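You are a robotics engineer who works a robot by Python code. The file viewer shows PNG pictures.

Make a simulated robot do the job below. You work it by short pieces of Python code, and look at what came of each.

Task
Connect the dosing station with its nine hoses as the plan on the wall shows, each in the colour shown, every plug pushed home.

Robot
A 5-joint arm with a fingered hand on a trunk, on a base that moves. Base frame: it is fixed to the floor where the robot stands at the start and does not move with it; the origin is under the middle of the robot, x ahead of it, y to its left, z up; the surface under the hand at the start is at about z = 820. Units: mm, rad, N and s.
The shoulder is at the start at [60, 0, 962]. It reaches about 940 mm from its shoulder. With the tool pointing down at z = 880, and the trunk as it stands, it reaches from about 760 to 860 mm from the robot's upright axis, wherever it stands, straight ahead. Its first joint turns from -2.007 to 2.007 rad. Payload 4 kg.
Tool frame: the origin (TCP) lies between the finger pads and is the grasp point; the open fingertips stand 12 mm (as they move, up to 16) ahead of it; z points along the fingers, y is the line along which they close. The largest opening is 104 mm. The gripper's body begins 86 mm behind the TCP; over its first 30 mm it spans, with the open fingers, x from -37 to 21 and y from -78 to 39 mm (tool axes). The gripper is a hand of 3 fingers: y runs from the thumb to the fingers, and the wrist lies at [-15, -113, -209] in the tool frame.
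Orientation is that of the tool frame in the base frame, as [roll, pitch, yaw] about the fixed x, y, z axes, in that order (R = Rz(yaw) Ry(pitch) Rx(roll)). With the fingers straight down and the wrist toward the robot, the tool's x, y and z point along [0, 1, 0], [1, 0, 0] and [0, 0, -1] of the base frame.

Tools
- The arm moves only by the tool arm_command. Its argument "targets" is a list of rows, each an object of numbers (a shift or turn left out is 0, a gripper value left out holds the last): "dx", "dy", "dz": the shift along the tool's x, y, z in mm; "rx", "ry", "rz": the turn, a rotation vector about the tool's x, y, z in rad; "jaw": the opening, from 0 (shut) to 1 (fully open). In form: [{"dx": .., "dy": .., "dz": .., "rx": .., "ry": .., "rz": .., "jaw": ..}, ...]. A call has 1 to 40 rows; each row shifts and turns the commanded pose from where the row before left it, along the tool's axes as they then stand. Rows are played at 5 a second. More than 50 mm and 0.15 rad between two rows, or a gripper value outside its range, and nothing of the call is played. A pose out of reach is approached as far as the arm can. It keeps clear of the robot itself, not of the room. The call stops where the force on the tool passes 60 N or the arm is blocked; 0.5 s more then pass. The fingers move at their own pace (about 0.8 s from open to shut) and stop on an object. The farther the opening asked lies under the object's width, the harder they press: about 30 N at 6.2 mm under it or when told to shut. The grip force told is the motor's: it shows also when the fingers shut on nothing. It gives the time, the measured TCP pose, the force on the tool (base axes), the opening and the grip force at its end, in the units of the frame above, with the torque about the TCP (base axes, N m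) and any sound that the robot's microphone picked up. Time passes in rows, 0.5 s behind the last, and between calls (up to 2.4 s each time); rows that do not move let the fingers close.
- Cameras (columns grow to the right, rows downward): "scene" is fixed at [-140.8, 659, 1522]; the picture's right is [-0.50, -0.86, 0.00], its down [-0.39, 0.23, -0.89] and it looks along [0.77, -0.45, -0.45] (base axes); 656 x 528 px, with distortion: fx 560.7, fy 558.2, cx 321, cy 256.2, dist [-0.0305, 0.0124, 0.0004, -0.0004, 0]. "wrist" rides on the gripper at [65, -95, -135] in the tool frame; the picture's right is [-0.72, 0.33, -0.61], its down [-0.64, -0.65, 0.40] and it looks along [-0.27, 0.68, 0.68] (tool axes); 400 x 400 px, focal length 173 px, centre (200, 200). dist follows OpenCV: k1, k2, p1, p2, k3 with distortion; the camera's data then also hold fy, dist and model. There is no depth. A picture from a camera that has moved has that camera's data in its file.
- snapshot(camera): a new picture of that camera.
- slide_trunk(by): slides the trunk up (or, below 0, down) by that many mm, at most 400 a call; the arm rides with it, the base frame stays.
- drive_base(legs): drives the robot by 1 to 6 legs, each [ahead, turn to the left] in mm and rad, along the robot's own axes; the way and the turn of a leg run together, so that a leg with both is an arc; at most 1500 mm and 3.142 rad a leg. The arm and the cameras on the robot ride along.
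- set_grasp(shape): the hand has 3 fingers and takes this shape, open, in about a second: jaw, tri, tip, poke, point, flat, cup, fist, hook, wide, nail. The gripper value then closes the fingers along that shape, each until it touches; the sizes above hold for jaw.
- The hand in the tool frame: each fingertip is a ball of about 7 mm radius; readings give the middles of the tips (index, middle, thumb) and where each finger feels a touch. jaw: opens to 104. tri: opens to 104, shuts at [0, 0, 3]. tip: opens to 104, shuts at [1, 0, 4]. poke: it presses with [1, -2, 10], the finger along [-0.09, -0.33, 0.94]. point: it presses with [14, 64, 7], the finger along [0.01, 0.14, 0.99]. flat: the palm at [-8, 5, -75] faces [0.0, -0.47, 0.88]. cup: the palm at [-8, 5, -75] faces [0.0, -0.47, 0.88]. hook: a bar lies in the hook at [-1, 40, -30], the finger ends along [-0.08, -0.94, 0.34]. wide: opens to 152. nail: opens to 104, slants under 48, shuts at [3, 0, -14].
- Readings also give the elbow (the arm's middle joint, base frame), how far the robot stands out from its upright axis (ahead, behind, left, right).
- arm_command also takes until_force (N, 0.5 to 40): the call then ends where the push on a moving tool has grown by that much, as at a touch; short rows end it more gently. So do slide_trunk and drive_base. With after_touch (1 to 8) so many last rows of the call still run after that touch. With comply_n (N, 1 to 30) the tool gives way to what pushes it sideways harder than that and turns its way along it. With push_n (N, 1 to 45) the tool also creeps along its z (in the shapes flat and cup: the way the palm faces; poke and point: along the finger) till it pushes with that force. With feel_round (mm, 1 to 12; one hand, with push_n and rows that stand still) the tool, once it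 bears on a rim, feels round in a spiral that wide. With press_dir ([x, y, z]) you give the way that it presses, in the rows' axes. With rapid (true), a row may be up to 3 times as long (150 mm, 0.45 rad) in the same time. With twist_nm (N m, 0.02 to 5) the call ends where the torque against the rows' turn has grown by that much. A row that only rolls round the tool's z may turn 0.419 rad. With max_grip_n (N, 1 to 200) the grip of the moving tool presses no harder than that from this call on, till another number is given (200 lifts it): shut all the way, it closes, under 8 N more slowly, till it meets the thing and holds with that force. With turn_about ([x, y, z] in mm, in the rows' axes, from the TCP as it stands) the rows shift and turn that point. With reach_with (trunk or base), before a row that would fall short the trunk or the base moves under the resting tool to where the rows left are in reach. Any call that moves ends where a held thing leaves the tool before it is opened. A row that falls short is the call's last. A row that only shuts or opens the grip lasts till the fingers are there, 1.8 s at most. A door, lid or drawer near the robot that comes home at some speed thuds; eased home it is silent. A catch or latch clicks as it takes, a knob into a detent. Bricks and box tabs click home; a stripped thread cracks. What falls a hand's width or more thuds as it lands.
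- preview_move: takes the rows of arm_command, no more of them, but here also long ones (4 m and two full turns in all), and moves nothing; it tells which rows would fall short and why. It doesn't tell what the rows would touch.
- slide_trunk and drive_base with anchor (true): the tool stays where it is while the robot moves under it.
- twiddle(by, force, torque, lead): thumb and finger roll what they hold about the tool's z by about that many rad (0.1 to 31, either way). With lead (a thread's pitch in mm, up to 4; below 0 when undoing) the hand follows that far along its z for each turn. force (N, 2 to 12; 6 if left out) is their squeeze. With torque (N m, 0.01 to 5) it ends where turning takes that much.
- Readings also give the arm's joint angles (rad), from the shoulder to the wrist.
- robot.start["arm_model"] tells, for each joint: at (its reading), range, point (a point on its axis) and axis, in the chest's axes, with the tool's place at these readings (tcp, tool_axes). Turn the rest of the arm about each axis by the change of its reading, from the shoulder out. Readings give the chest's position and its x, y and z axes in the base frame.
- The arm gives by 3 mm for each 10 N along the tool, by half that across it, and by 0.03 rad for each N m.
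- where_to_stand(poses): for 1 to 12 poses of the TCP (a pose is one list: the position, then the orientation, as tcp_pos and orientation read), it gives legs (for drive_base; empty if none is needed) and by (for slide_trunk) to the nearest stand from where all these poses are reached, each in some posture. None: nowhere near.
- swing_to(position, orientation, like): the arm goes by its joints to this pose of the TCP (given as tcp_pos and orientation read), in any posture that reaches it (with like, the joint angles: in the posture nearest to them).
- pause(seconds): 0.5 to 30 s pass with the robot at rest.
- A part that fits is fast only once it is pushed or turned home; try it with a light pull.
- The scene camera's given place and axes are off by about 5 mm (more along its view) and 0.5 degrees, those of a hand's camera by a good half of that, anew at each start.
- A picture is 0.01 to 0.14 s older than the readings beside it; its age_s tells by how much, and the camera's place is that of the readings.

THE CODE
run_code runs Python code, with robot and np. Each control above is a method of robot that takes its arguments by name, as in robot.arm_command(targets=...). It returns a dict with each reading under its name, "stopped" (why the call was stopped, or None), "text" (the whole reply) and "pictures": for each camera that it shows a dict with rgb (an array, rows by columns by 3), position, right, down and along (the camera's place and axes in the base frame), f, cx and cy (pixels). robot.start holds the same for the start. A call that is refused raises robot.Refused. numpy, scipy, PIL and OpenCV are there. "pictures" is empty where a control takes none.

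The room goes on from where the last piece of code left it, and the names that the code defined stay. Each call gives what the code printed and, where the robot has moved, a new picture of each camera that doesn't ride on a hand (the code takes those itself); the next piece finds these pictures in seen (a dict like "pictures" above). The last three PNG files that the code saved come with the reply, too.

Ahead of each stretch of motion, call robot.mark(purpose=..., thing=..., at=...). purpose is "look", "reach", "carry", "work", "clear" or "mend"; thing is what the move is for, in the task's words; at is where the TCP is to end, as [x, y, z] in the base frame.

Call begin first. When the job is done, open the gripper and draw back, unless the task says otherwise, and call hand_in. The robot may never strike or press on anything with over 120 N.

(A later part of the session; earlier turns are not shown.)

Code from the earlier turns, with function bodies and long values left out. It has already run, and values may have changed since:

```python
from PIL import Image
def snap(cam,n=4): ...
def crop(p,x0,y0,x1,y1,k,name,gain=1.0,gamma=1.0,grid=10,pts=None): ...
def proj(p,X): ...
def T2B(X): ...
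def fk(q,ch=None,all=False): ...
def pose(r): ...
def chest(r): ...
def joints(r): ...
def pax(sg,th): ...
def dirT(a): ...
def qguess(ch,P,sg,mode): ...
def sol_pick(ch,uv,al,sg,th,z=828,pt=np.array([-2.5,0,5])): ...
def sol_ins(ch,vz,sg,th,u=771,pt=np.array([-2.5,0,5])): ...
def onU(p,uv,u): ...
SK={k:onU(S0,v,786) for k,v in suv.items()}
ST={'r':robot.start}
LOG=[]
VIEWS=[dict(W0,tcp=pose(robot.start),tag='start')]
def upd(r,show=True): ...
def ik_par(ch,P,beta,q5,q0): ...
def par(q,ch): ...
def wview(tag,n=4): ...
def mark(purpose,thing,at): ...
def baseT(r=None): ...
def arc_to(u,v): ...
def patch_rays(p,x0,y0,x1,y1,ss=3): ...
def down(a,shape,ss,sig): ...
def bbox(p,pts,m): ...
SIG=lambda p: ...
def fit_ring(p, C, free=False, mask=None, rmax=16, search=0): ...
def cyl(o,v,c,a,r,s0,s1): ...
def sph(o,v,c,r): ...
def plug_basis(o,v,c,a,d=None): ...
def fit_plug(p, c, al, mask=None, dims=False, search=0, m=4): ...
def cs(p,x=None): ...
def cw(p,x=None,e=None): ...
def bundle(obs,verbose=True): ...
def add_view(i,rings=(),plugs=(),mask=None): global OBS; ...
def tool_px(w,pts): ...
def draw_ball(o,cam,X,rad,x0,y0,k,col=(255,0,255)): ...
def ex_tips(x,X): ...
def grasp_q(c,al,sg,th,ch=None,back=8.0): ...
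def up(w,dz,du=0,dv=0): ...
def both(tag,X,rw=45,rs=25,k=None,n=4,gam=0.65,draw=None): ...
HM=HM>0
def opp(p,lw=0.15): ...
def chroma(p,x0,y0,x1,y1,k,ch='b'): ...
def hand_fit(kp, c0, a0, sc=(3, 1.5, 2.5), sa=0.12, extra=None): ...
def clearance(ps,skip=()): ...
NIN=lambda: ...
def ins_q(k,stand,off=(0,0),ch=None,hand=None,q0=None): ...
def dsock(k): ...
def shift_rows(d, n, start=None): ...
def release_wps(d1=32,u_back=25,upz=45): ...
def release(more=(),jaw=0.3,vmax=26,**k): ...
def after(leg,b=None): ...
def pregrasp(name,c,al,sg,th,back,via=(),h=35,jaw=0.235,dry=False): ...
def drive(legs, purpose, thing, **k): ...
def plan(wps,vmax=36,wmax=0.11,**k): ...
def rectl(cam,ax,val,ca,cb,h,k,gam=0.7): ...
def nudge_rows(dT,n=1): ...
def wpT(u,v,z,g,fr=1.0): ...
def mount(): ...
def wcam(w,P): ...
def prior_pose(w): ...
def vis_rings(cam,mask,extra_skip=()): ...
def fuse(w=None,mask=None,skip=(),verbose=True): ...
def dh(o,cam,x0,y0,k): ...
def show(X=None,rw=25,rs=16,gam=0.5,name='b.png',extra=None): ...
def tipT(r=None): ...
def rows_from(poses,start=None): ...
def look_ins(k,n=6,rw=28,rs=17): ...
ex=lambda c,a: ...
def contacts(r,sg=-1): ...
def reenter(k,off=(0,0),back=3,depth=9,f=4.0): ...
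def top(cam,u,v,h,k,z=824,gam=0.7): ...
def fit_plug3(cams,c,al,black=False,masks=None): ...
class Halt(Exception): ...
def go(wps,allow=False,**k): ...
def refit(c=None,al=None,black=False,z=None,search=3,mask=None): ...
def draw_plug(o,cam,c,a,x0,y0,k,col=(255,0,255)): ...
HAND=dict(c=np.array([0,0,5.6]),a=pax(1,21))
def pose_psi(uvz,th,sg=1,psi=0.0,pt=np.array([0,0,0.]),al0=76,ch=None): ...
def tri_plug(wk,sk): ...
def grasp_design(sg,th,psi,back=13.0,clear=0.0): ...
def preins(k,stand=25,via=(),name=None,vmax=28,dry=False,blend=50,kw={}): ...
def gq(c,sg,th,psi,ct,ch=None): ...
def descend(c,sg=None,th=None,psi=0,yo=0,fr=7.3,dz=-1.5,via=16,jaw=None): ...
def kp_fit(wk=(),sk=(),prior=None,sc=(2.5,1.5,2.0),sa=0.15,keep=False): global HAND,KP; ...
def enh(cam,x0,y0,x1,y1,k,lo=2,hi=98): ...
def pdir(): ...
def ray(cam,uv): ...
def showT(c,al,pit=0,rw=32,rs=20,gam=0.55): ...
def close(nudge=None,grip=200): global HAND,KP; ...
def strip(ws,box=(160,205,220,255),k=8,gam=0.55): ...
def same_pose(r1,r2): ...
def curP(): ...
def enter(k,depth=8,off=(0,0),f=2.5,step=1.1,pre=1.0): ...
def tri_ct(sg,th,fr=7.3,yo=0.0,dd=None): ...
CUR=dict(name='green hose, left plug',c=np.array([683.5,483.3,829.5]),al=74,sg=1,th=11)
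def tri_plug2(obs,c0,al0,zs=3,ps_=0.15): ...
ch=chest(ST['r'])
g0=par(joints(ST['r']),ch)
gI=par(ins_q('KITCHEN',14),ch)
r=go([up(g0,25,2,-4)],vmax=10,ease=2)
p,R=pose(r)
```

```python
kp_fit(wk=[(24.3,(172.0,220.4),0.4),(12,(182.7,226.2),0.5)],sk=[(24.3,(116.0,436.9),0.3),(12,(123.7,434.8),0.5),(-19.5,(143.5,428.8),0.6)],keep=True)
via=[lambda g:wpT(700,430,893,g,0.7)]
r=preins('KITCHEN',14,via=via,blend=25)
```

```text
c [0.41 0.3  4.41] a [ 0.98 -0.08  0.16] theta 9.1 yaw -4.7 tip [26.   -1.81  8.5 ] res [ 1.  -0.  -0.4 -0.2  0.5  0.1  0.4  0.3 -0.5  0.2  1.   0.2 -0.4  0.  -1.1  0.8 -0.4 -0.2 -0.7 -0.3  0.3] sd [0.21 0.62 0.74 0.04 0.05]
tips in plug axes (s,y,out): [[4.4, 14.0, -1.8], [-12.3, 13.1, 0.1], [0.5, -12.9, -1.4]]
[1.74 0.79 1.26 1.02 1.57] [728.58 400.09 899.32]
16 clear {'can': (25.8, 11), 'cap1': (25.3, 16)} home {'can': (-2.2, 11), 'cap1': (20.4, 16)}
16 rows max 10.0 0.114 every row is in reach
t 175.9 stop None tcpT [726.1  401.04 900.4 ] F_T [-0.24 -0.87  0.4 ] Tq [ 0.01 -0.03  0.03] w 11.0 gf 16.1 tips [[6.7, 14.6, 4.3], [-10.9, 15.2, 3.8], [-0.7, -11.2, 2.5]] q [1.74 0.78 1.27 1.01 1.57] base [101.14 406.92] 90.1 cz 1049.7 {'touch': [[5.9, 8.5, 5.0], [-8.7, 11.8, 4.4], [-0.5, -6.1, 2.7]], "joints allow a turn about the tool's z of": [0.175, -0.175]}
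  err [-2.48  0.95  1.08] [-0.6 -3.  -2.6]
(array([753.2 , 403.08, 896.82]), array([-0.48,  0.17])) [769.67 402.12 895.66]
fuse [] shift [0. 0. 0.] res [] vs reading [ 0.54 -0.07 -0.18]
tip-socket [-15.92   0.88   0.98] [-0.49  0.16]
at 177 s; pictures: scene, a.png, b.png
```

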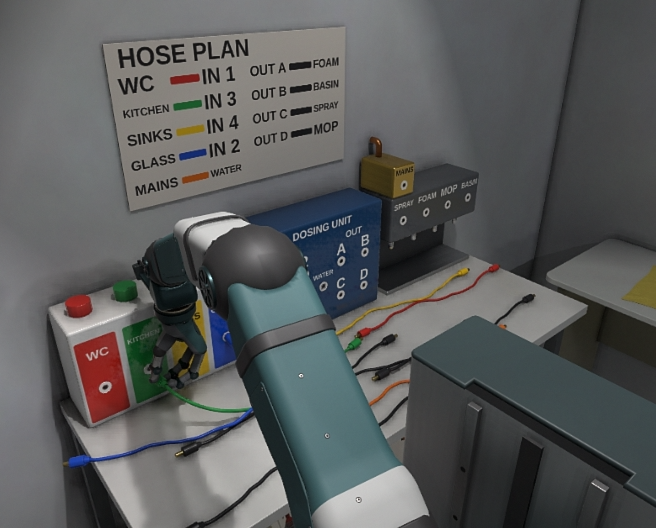

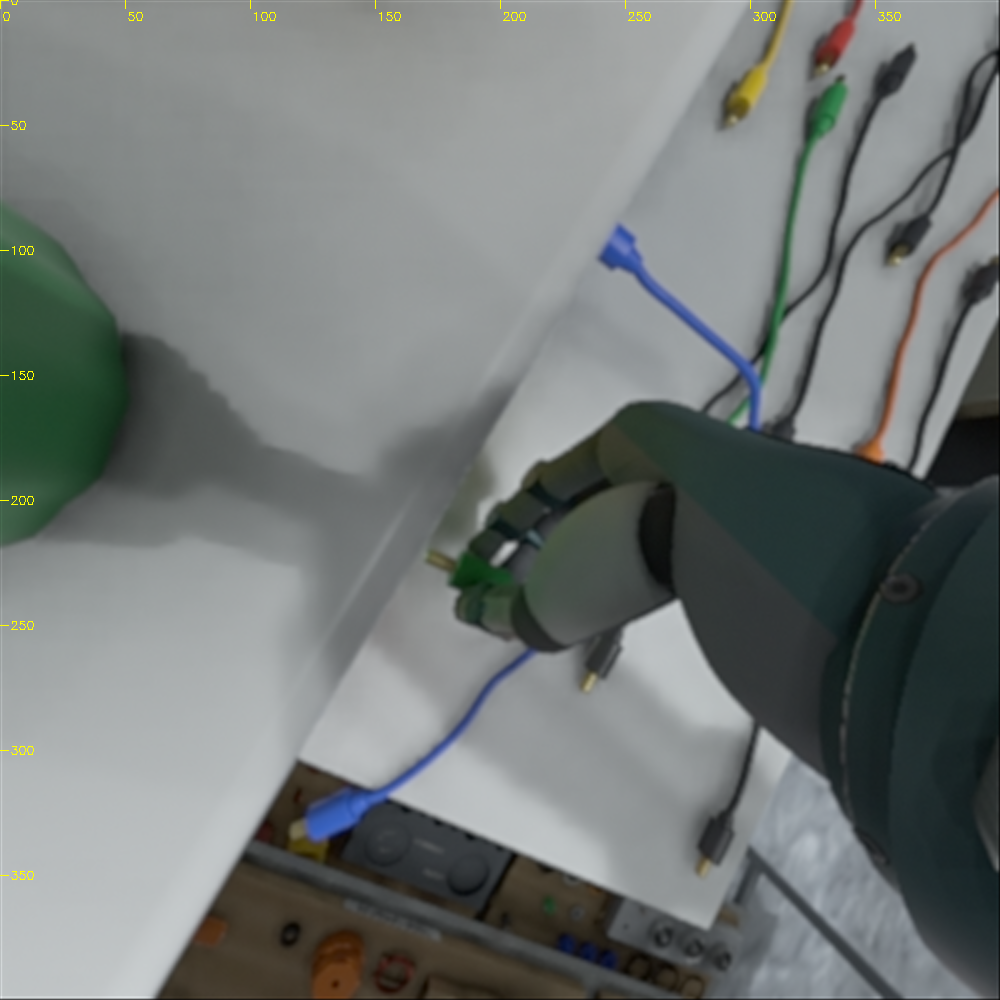

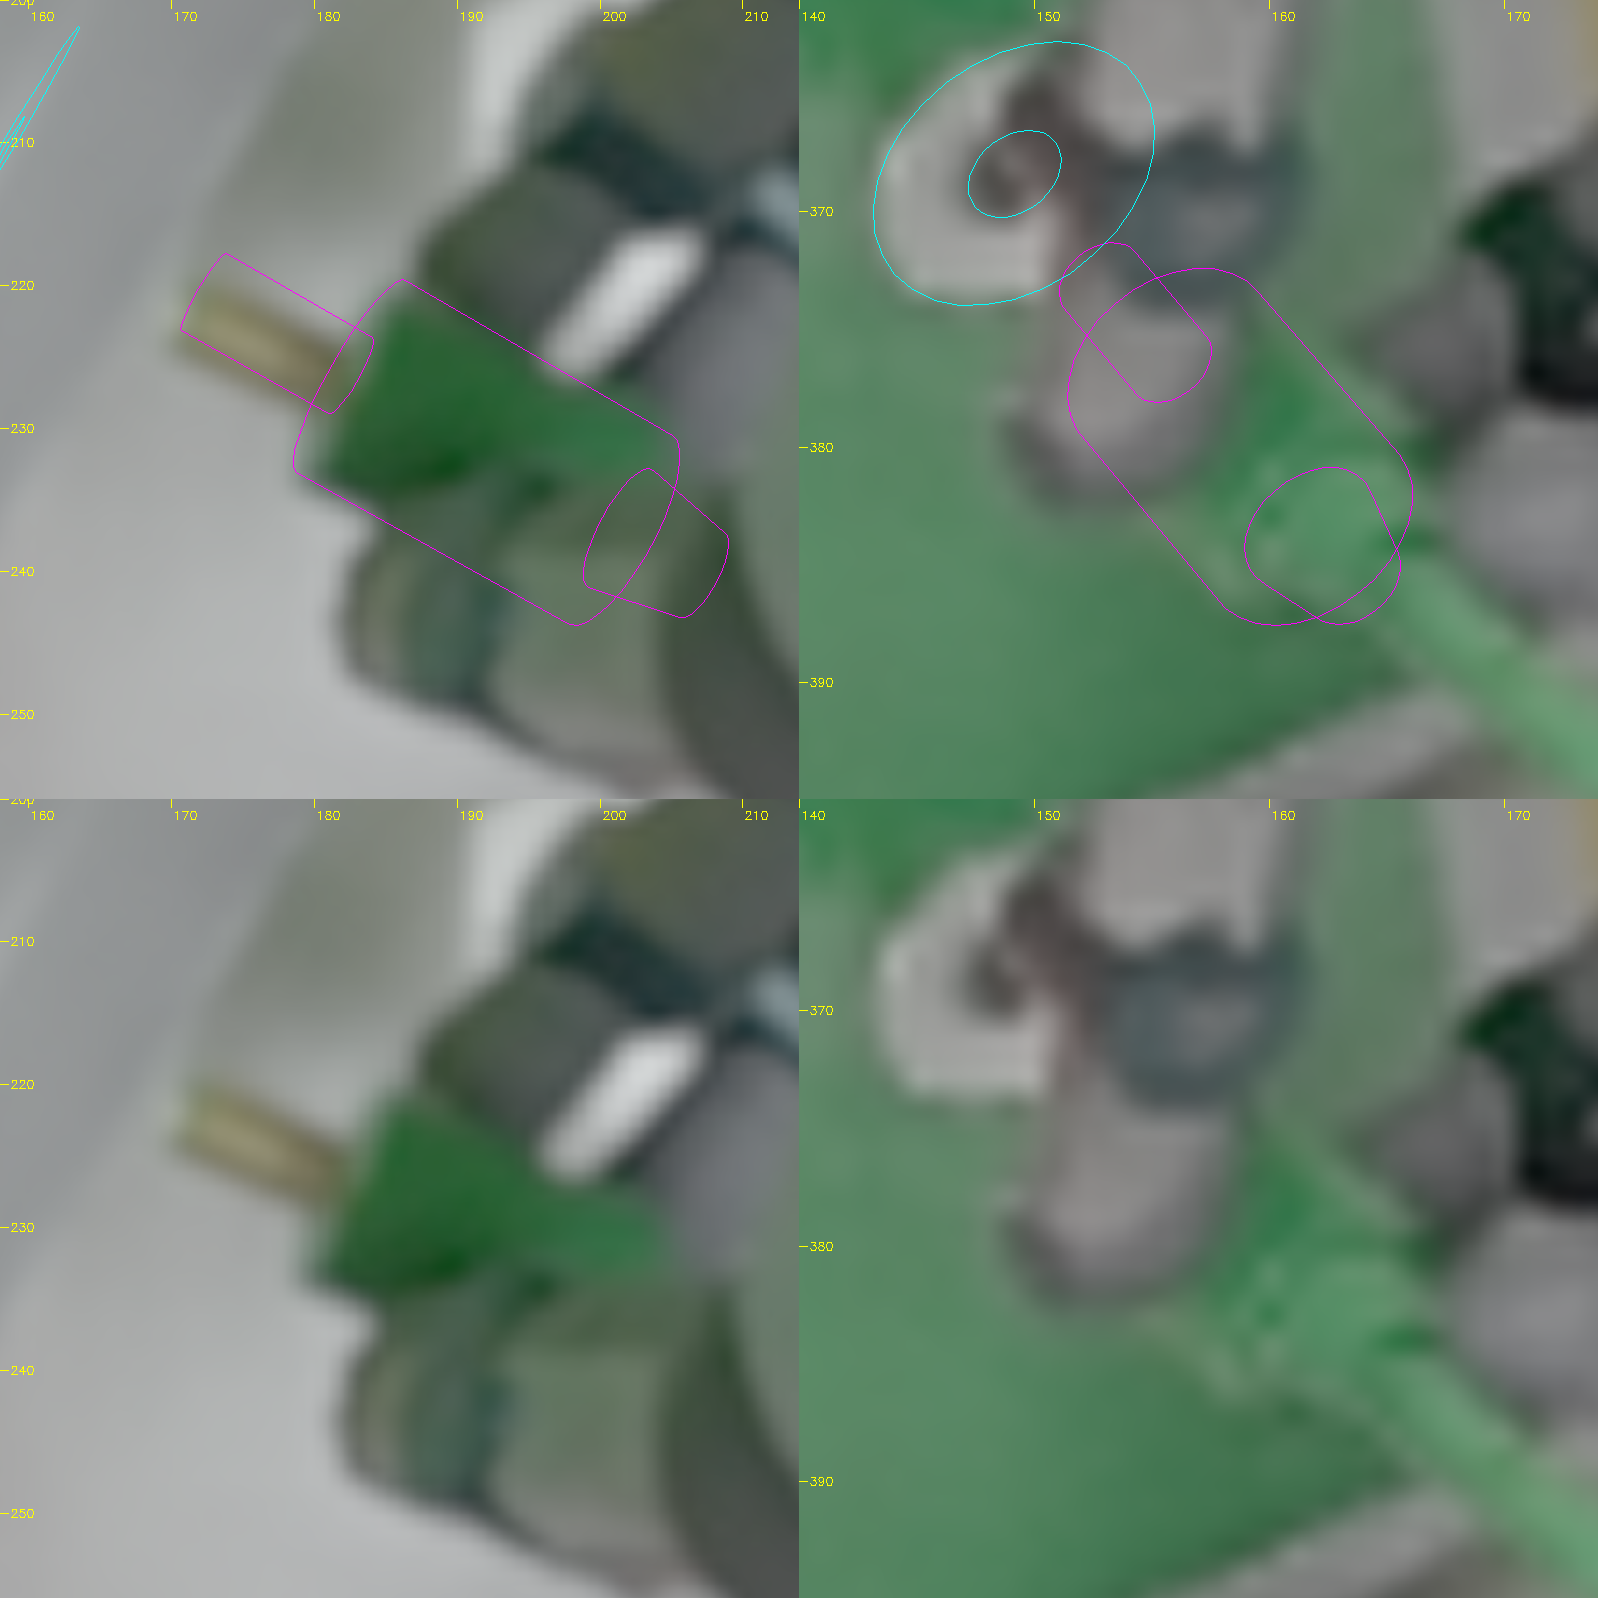

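```python
H_un=dict(HAND)
w=wview('re',6); ST['W']=w; fuse(); strip(VIEWS[-3:])
KP=[]
kp_fit(wk=[(24.3,(170.8,222.5),0.3),(12,(182.3,227.0),0.45),(-12,(203.8,235),1.0)],sk=[(-13,(162.5,383.0),0.8),(-19.5,(164.3,385.2),0.6),(-28,(166.7,387.4),1.0)],sc=(1.5,1.0,0.9),sa=0.09)
print(tipT()[0]-SK['KITCHEN'],tipT()[1],clearance([fk(ins_q('KITCHEN',-14),chest(ST['r']))]))
p,R=curP(); show(p+R@(HAND['c']+4*HAND['a']),rw=28,rs=17,gam=0.45,extra=dsock('KITCHEN'))
```

```text
fuse [] shift [0. 0. 0.] res [] vs reading [ 0.55 -0.05 -0.18]
c [0.53 0.75 4.68] a [ 0.96 -0.15  0.24] theta 14.1 yaw -8.8 tip [25.43 -3.25 11.01] res [ 1.  -0.2 -1.1  0.  -1.9  0.5  0.4  0.4  0.8 -0.4  0.8 -0.2  1.3] sd [0.32 0.42 0.62 0.03 0.04]
tips in plug axes (s,y,out): [[3.7, 14.6, -1.9], [-13.4, 12.5, 2.0], [0.1, -12.1, -1.8]]
[-15.94   3.61  -0.2 ] [ 5.96 -1.4 ] {'can': (1.2, 0), 'cap1': (22.2, 16)}
at 178 s; pictures: c.png, b.png
```

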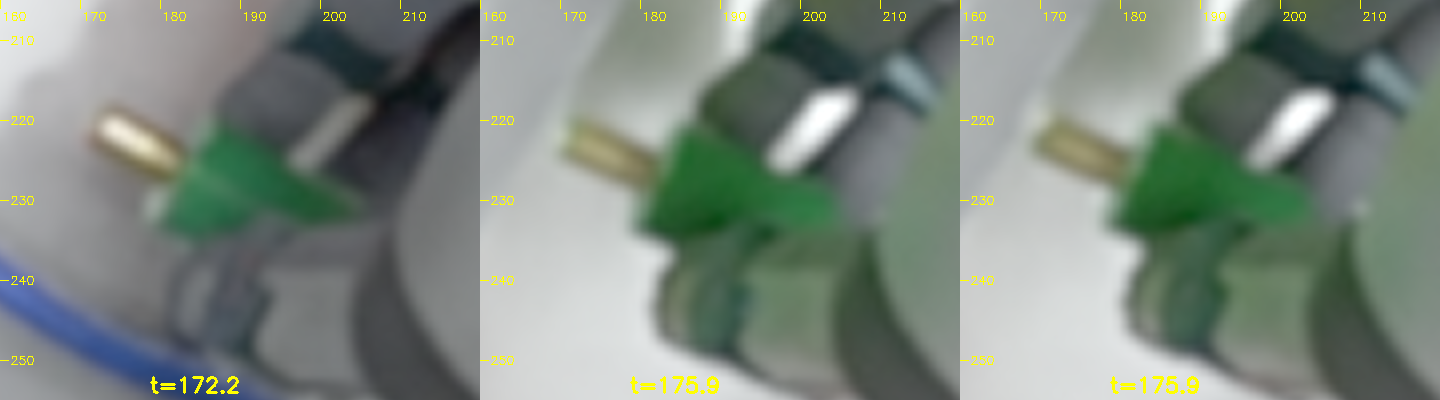

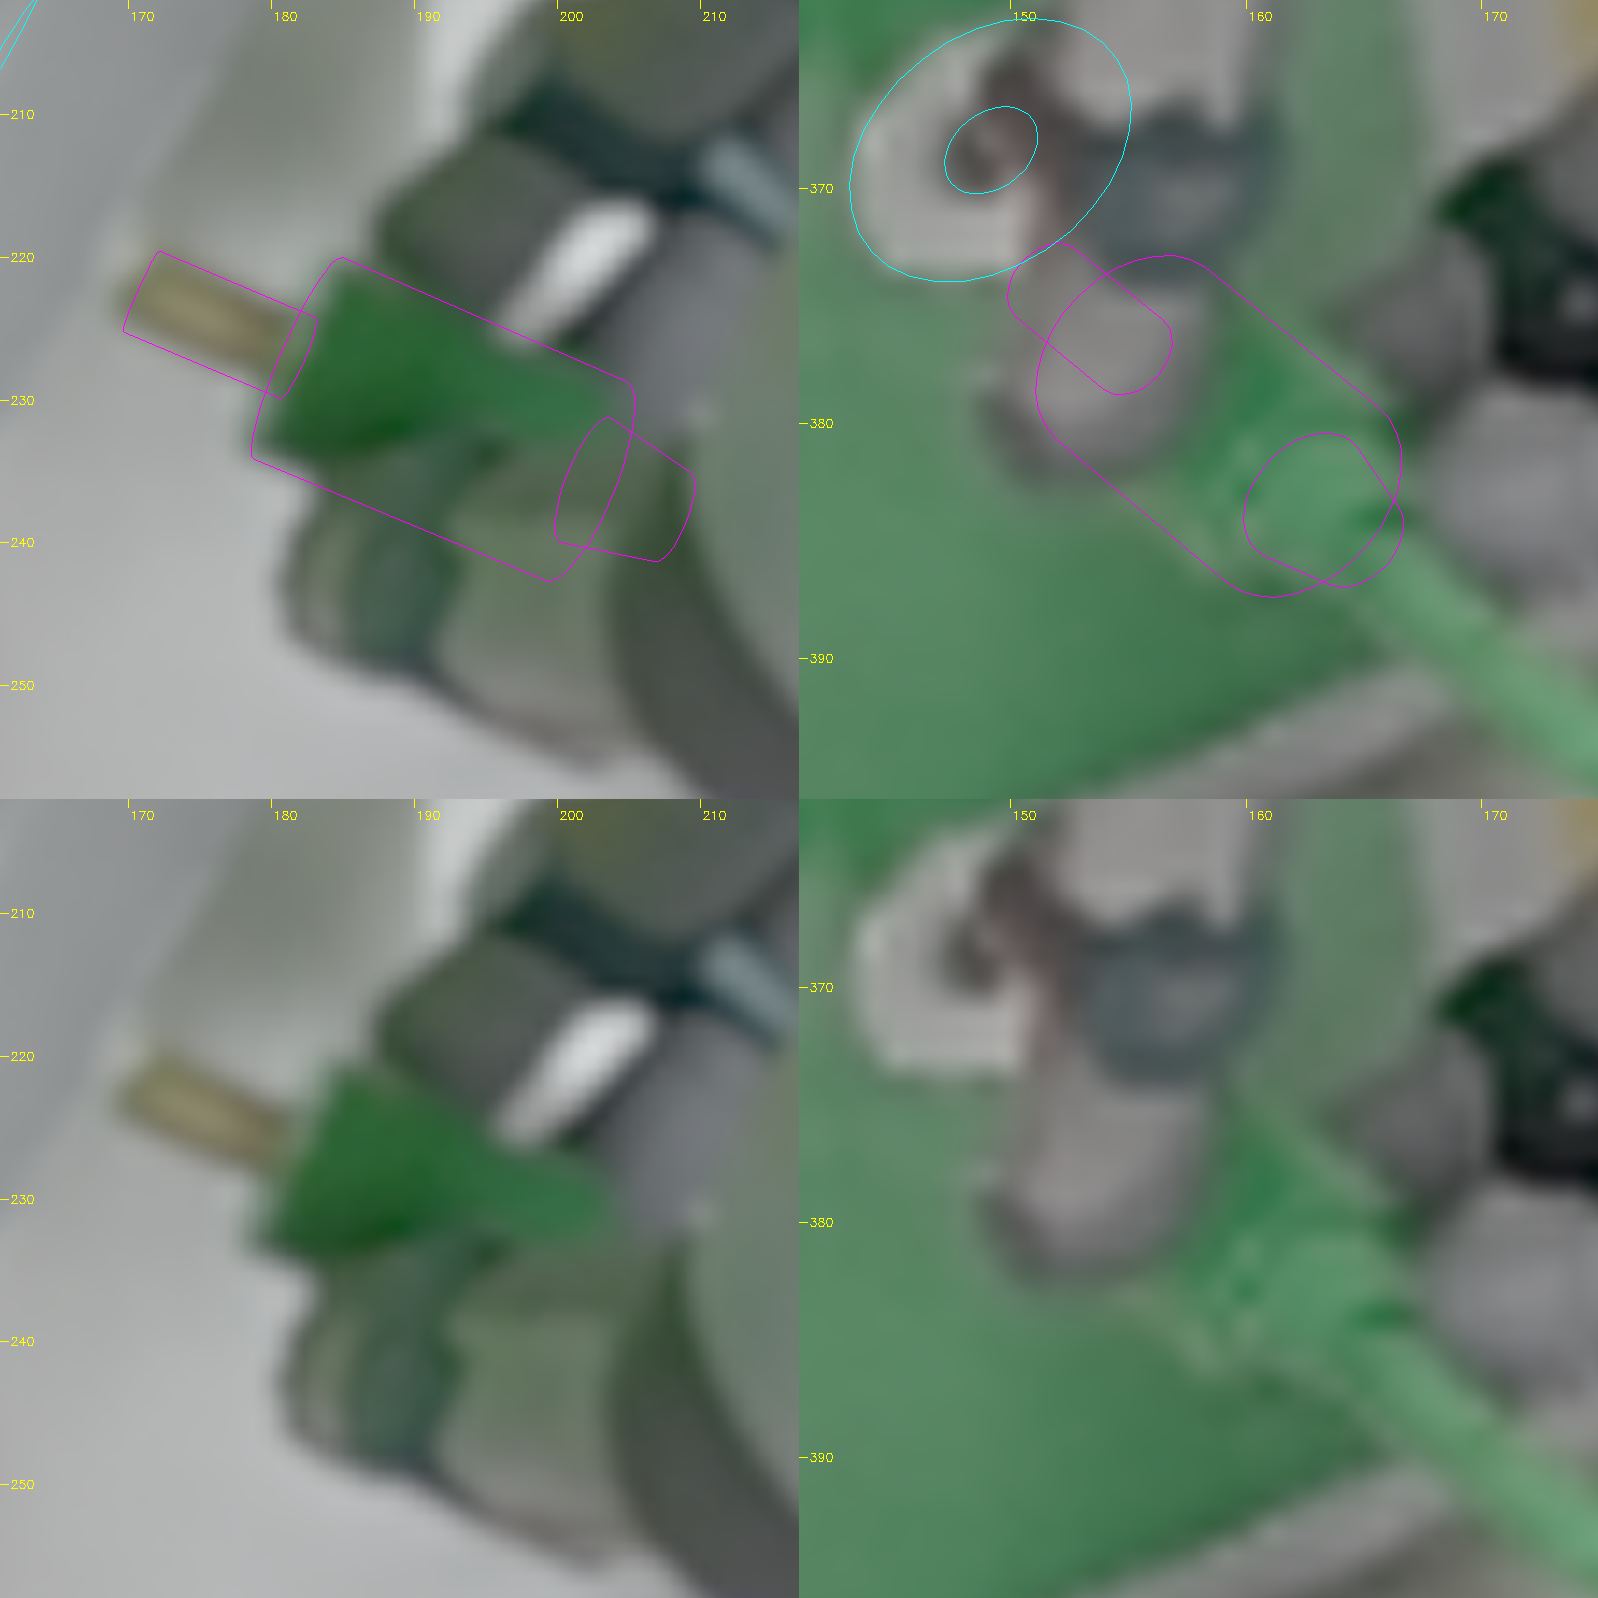

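```python
KP=[]
kp_fit(wk=[(24.3,(169.8,222.1),0.3),(12,(181.4,226.6),0.45),(-12,(203,234.8),1.0)],sk=[(-13,(162.2,382.7),0.8),(-19.5,(164.1,385.0),0.6),(-28,(166.5,387.2),1.0)],sc=(1.5,1.0,0.9),sa=0.07)
print(tipT()[0]-SK['KITCHEN'],tipT()[1])
def push(k,n=25,rows=7,**kw):
    mark('work','push the plug home in '+k,par(ins_q(k,-14),chest(ST['r']))[:3])
    r=upd(robot.arm_command(targets=[{}]*rows,push_n=n,press_dir=pdir(),**kw)); print('tip-socket',tipT()[0]-SK[k]); return r
r=enter('KITCHEN',depth=9.5,step=1.2,pre=2)
d=(tipT()[0]-SK['KITCHEN'])[0]
if d>5: r=push('KITCHEN')
look_ins('KITCHEN')
```

```text
c [1.47 0.81 5.15] a [ 0.95 -0.15  0.26] theta 14.8 yaw -8.8 tip [26.3  -3.15 11.8 ] res [ 1.1  0.  -1.1  0.  -1.9  0.3  0.4  0.5  0.8 -0.4  0.8 -0.3  1. ] sd [0.29 0.42 0.62 0.03 0.04]
tips in plug axes (s,y,out): [[2.7, 14.4, -2.2], [-14.3, 12.3, 1.9], [-0.9, -12.3, -2.0]]
[-14.97   3.85  -0.82] [ 6.34 -2.01]
15 rows, slow from 7
t 180.8 stop stopped in row 14: the force on the tool changed by as much as was asked; the commanded pose now lies on the row's line, as far along as the tool got tcpT [747.44 399.66 899.1 ] F_T [-1.43 -1.4  -0.1 ] Tq [ 0.01 -0.    0.  ] w 10.5 gf 14.4 tips [[7.3, 12.8, 3.9], [-10.9, 15.2, 3.8], [-0.3, -10.8, 3.0]] q [1.73 0.81 1.22 0.99 1.7 ] base [101.14 406.92] 90.1 cz 1049.7 {'touch': [[6.1, 9.1, 4.9], [-7.7, 12.8, 4.3], [-0.2, -6.5, 3.9]], "joints allow a turn about the tool's z of": [0.0, -0.349], 'stopped in row 14': "the force on the tool changed by as much as was asked; the commanded pose now lies on the row's line, as far along as the tool got"}
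tip-socket [ 6.36 -0.7  -1.05] [-0.19 -0.23]
t 182.6 stop None tcpT [757.63 400.1  899.8 ] F_T [-16.32  -0.81   0.8 ] Tq [-0.03  0.14 -0.03] w 11.5 gf 16.0 tips [[6.9, 13.4, 3.2], [-12.0, 16.4, 3.9], [-3.9, -10.1, 3.2]] q [1.73 0.85 1.14 1.04 1.7 ] base [101.14 406.92] 90.1 cz 1050.2 {'mean force': [-12.0, -2.58, 0.41], 'touch': [[4.9, 8.8, 4.6], [-11.1, 13.6, 3.7], [-2.6, -6.2, 3.3]], "joints allow a turn about the tool's z of": [0.0, -0.349]}
tip-socket [16.51 -0.26 -0.58]
fuse [] shift [0. 0. 0.] res [] vs reading [-1.36 -0.44  0.28]
tip-socket [15.15 -0.7  -0.3 ] [-0.23 -0.7 ]
at 183 s; pictures: scene, a.png, b.png
```

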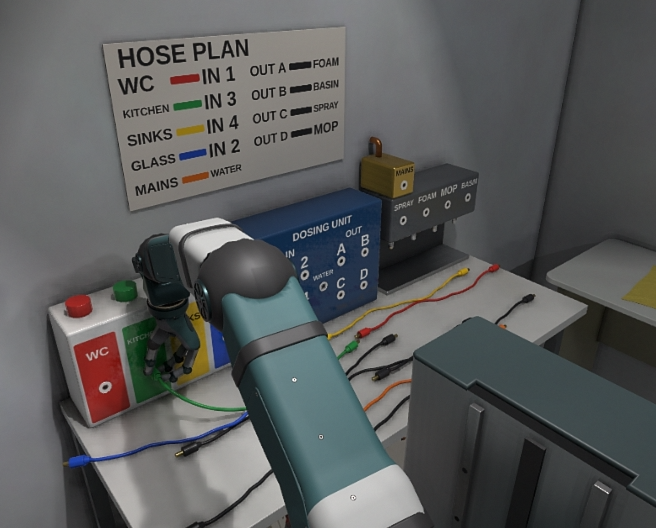

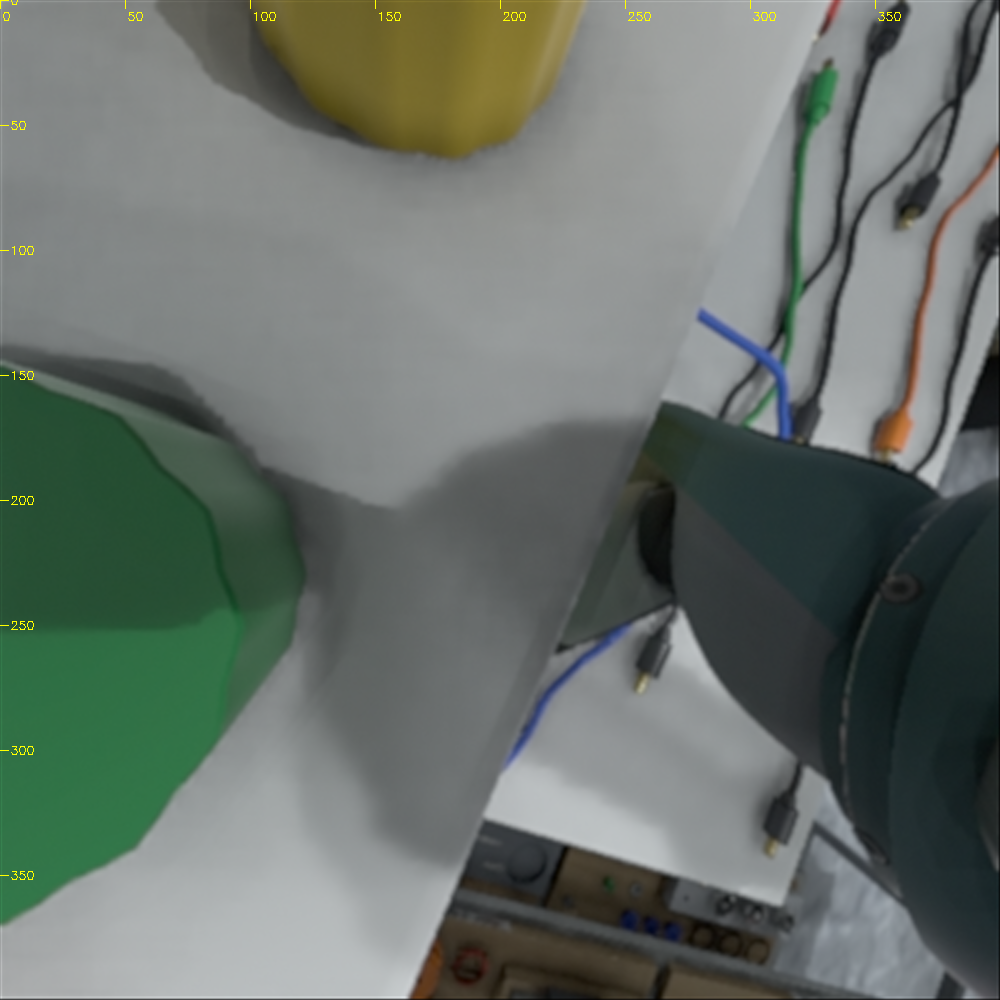

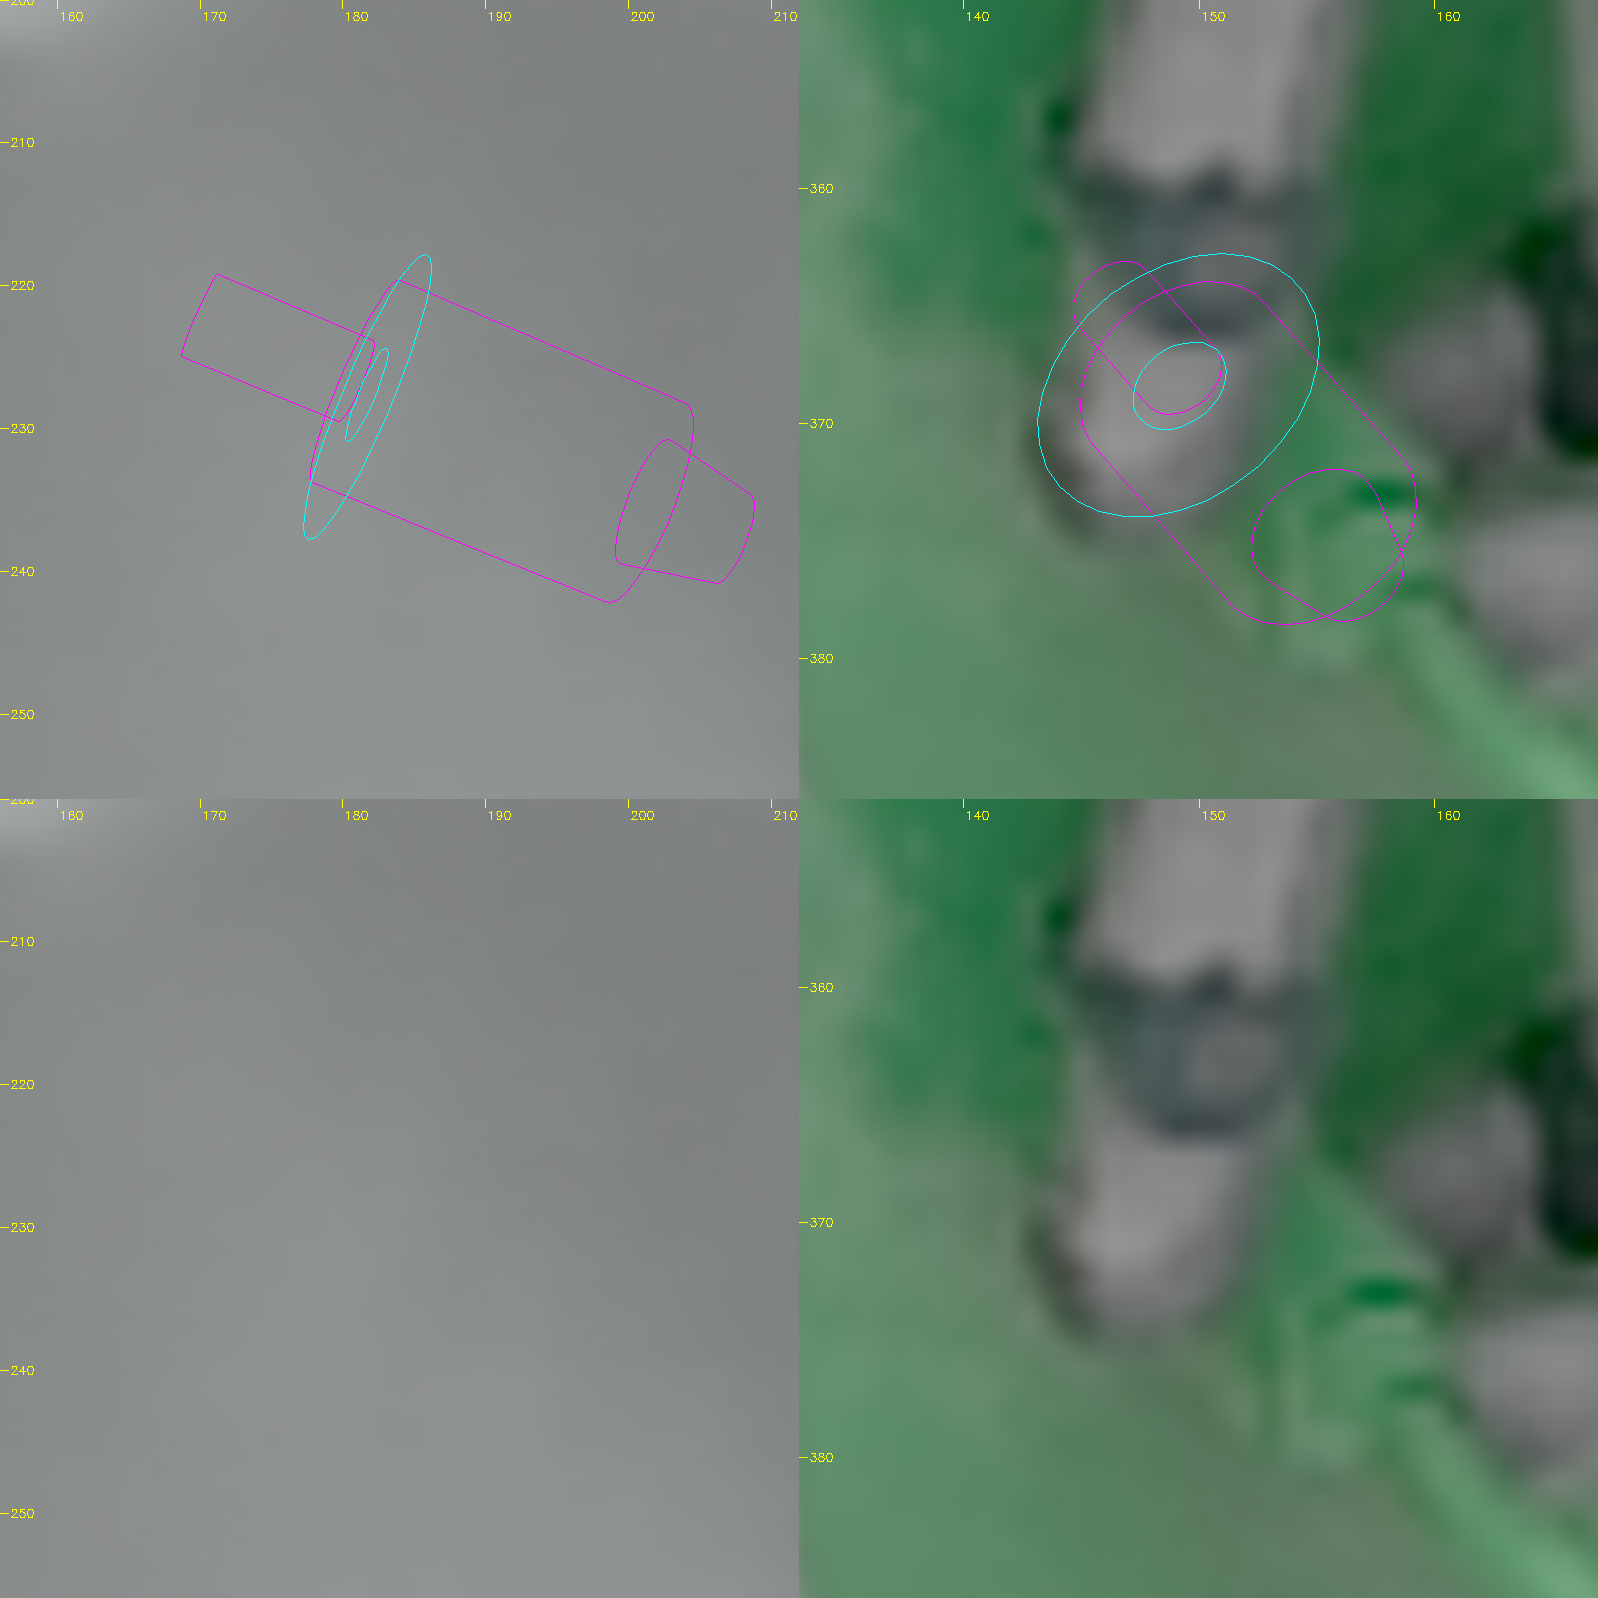

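```python
rows=shift_rows(-NIN()*12.3,5)
rows=rows[:2]+[dict(jaw=0.2)]+rows[2:]+[{},dict(jaw=0.0)]
mark('work','push the plug home in KITCHEN',par(ins_q('KITCHEN',-14),chest(ST['r']))[:3])
r=upd(robot.arm_command(targets=rows,max_grip_n=26)); print(tipT()[0]-SK['KITCHEN'])
s1=snap('scene',4)
if r['width']>4:
    r=push('KITCHEN',25,rows=10)
s2=snap('scene',4); ST['S']=s2
Image.fromarray(np.hstack([crop(cs(s_),138,352,178,392,20,None,gamma=0.45) for s_ in (s1,s2)])).save('b.png')
```

```text
t 185.9 stop None tcpT [750.3  398.51 898.6 ] F_T [-0.25 -0.97 -0.1 ] Tq [ 0.01 -0.02  0.03] w 11.6 gf 18.1 tips [[5.7, 11.4, 4.2], [-10.9, 13.6, 2.5], [-0.3, -12.4, 2.0]] q [1.73 0.83 1.2  1.01 1.7 ] base [101.04 406.93] 90.1 cz 1050.5 {'mean force': [-0.31, -0.61, -0.11], 'touch': [[5.0, 7.4, 4.8], [-9.8, 8.0, 3.0], [0.4, -8.8, 3.0]], "joints allow a turn about the tool's z of": [0.0, -0.349]}
[ 9.21 -1.86 -1.59]
t 188.1 stop None tcpT [754.74 399.74 898.9 ] F_T [-24.75  -2.34   0.6 ] Tq [-0.04  0.24 -0.13] w 10.0 gf 25.8 tips [[7.6, 11.1, 4.7], [-11.5, 13.5, 3.7], [-2.9, -10.6, 1.9]] q [1.73 0.86 1.14 1.05 1.7 ] base [101.04 406.93] 90.1 cz 1051.1 {'mean force': [-17.94, -4.51, 0.21], 'touch': [[6.7, 6.8, 4.7], [-9.1, 10.8, 4.3], [-1.8, -7.7, 3.1]], "joints allow a turn about the tool's z of": [0.0, -0.349]}
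tip-socket [13.6  -0.69 -1.63]
at 188 s; pictures: scene, b.png
```

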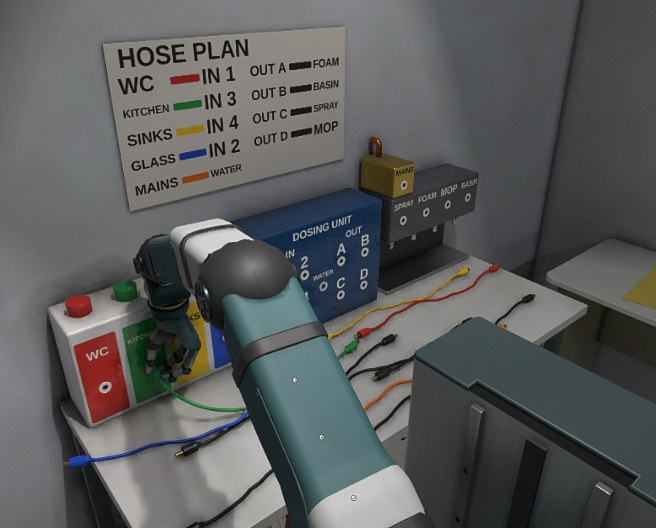

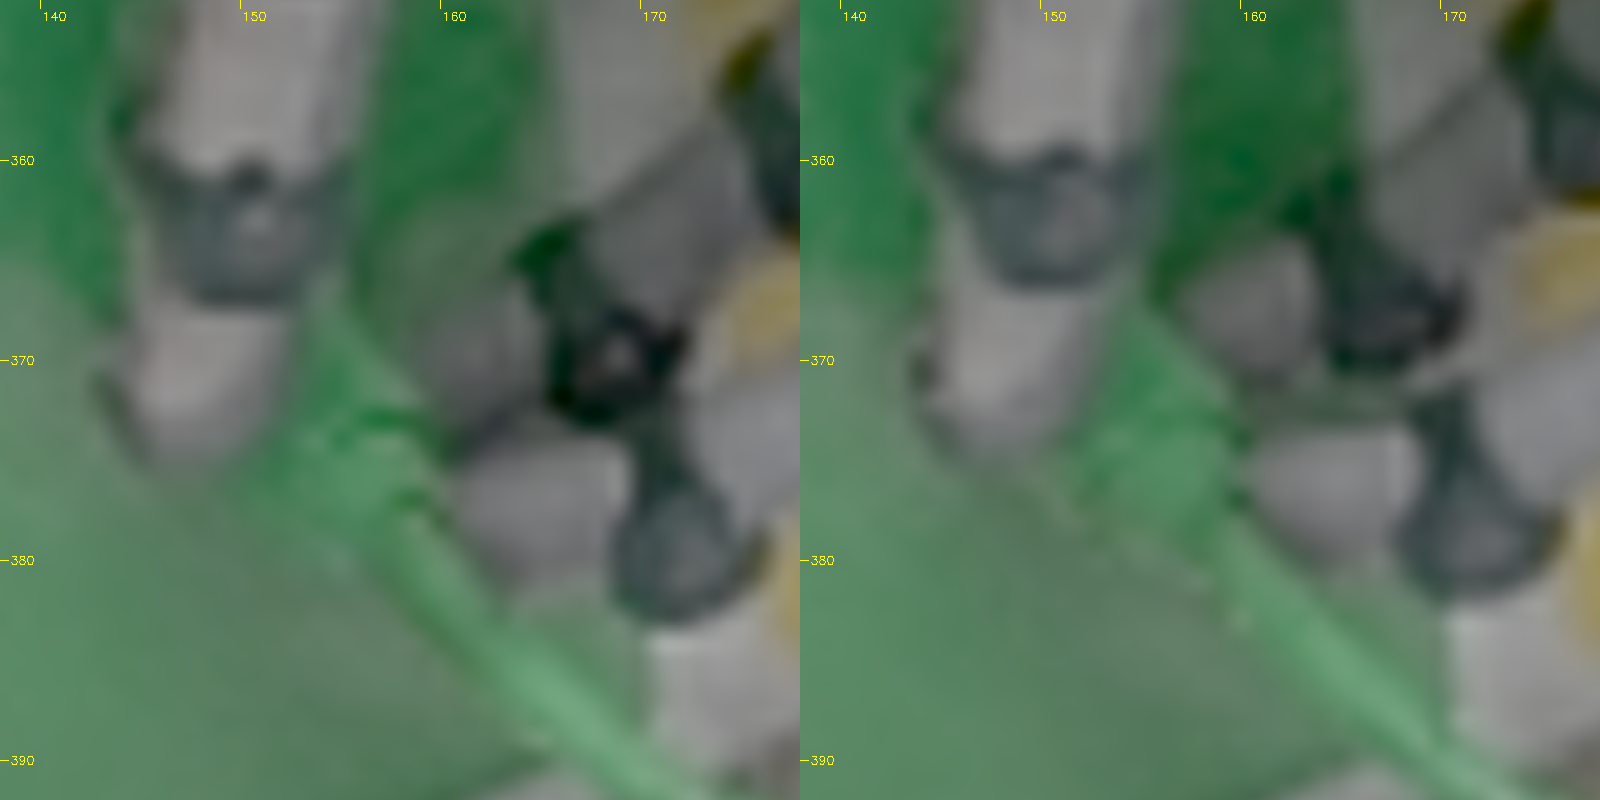

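```python
s2=snap('scene',16); sc=cs(s2); ims=[]
for k in ('KITCHEN','GLASS'):
    c=proj(sc,T2B(SK[k]+[-15,0,0]))[0].round(); o=crop(sc,c[0]-16,c[1]-16,c[0]+16,c[1]+16,25,None,gamma=0.5)[:799,:799]; o2=o.copy()
    draw_plug(o,sc,T2B(SK[k])-NIN()*12,NIN(),c[0]-16,c[1]-16,25); dsock(k)(o,sc,c[0]-16,c[1]-16,25)
    ims.append(np.vstack([o,o2]))
Image.fromarray(np.hstack(ims)).save('b.png'); print(LOG[-1]['text']); print(LOG[-3]['text'][-300:])
```

```text
t: 188.1
tcp_pos: [684.7, 510.5, 898.9]
orientation: [-2.482, -0.095, -0.134]
force: [-24.1, -6.1, 0.6]
mean force: [-17.94, -4.51, 0.21]
wrist_torque: [-0.08, 0.23, -0.13]
width: 10.0
gripper_force: 25.8
shape: jaw
fingertips: [[7.6, 11.1, 4.7], [-11.5, 13.5, 3.7], [-2.9, -10.6, 1.9]]
touch: [[6.7, 6.8, 4.7], [-9.1, 10.8, 4.3], [-1.8, -7.7, 3.1]]
joint angles: [1.731, 0.859, 0.0, 1.14, 0.0, 1.047, 1.702]
elbow: [306.7, 479.5, 1243.3]
joints allow a turn about the tool's z of: [0.0, -0.349]
trunk travel left (down, up): [-563.0, 427.0]
robot x, y, heading: [37.6, 417.6, 1.726]
stands out: [286.0, 286.0, 326.0, 719.0]
chest position: [32.1, 420.6, 1051.1]
chest axes: [[-0.1561, 0.9877, 0.0002], [-0.9877, -0.156, -0.0024], [-0.0024, -0.0006, 1.0]]
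turn about the tool's z of: [0.0, -0.349]
trunk travel left (down, up): [-563.0, 427.0]
robot x, y, heading: [37.7, 417.6, 1.726]
stands out: [286.0, 286.0, 326.0, 719.0]
chest position: [32.8, 420.2, 1050.2]
chest axes: [[-0.156, 0.9878, 0.0001], [-0.9878, -0.156, -0.0016], [-0.0016, -0.0004, 1.0]]
at 188 s; pictures: b.png
```

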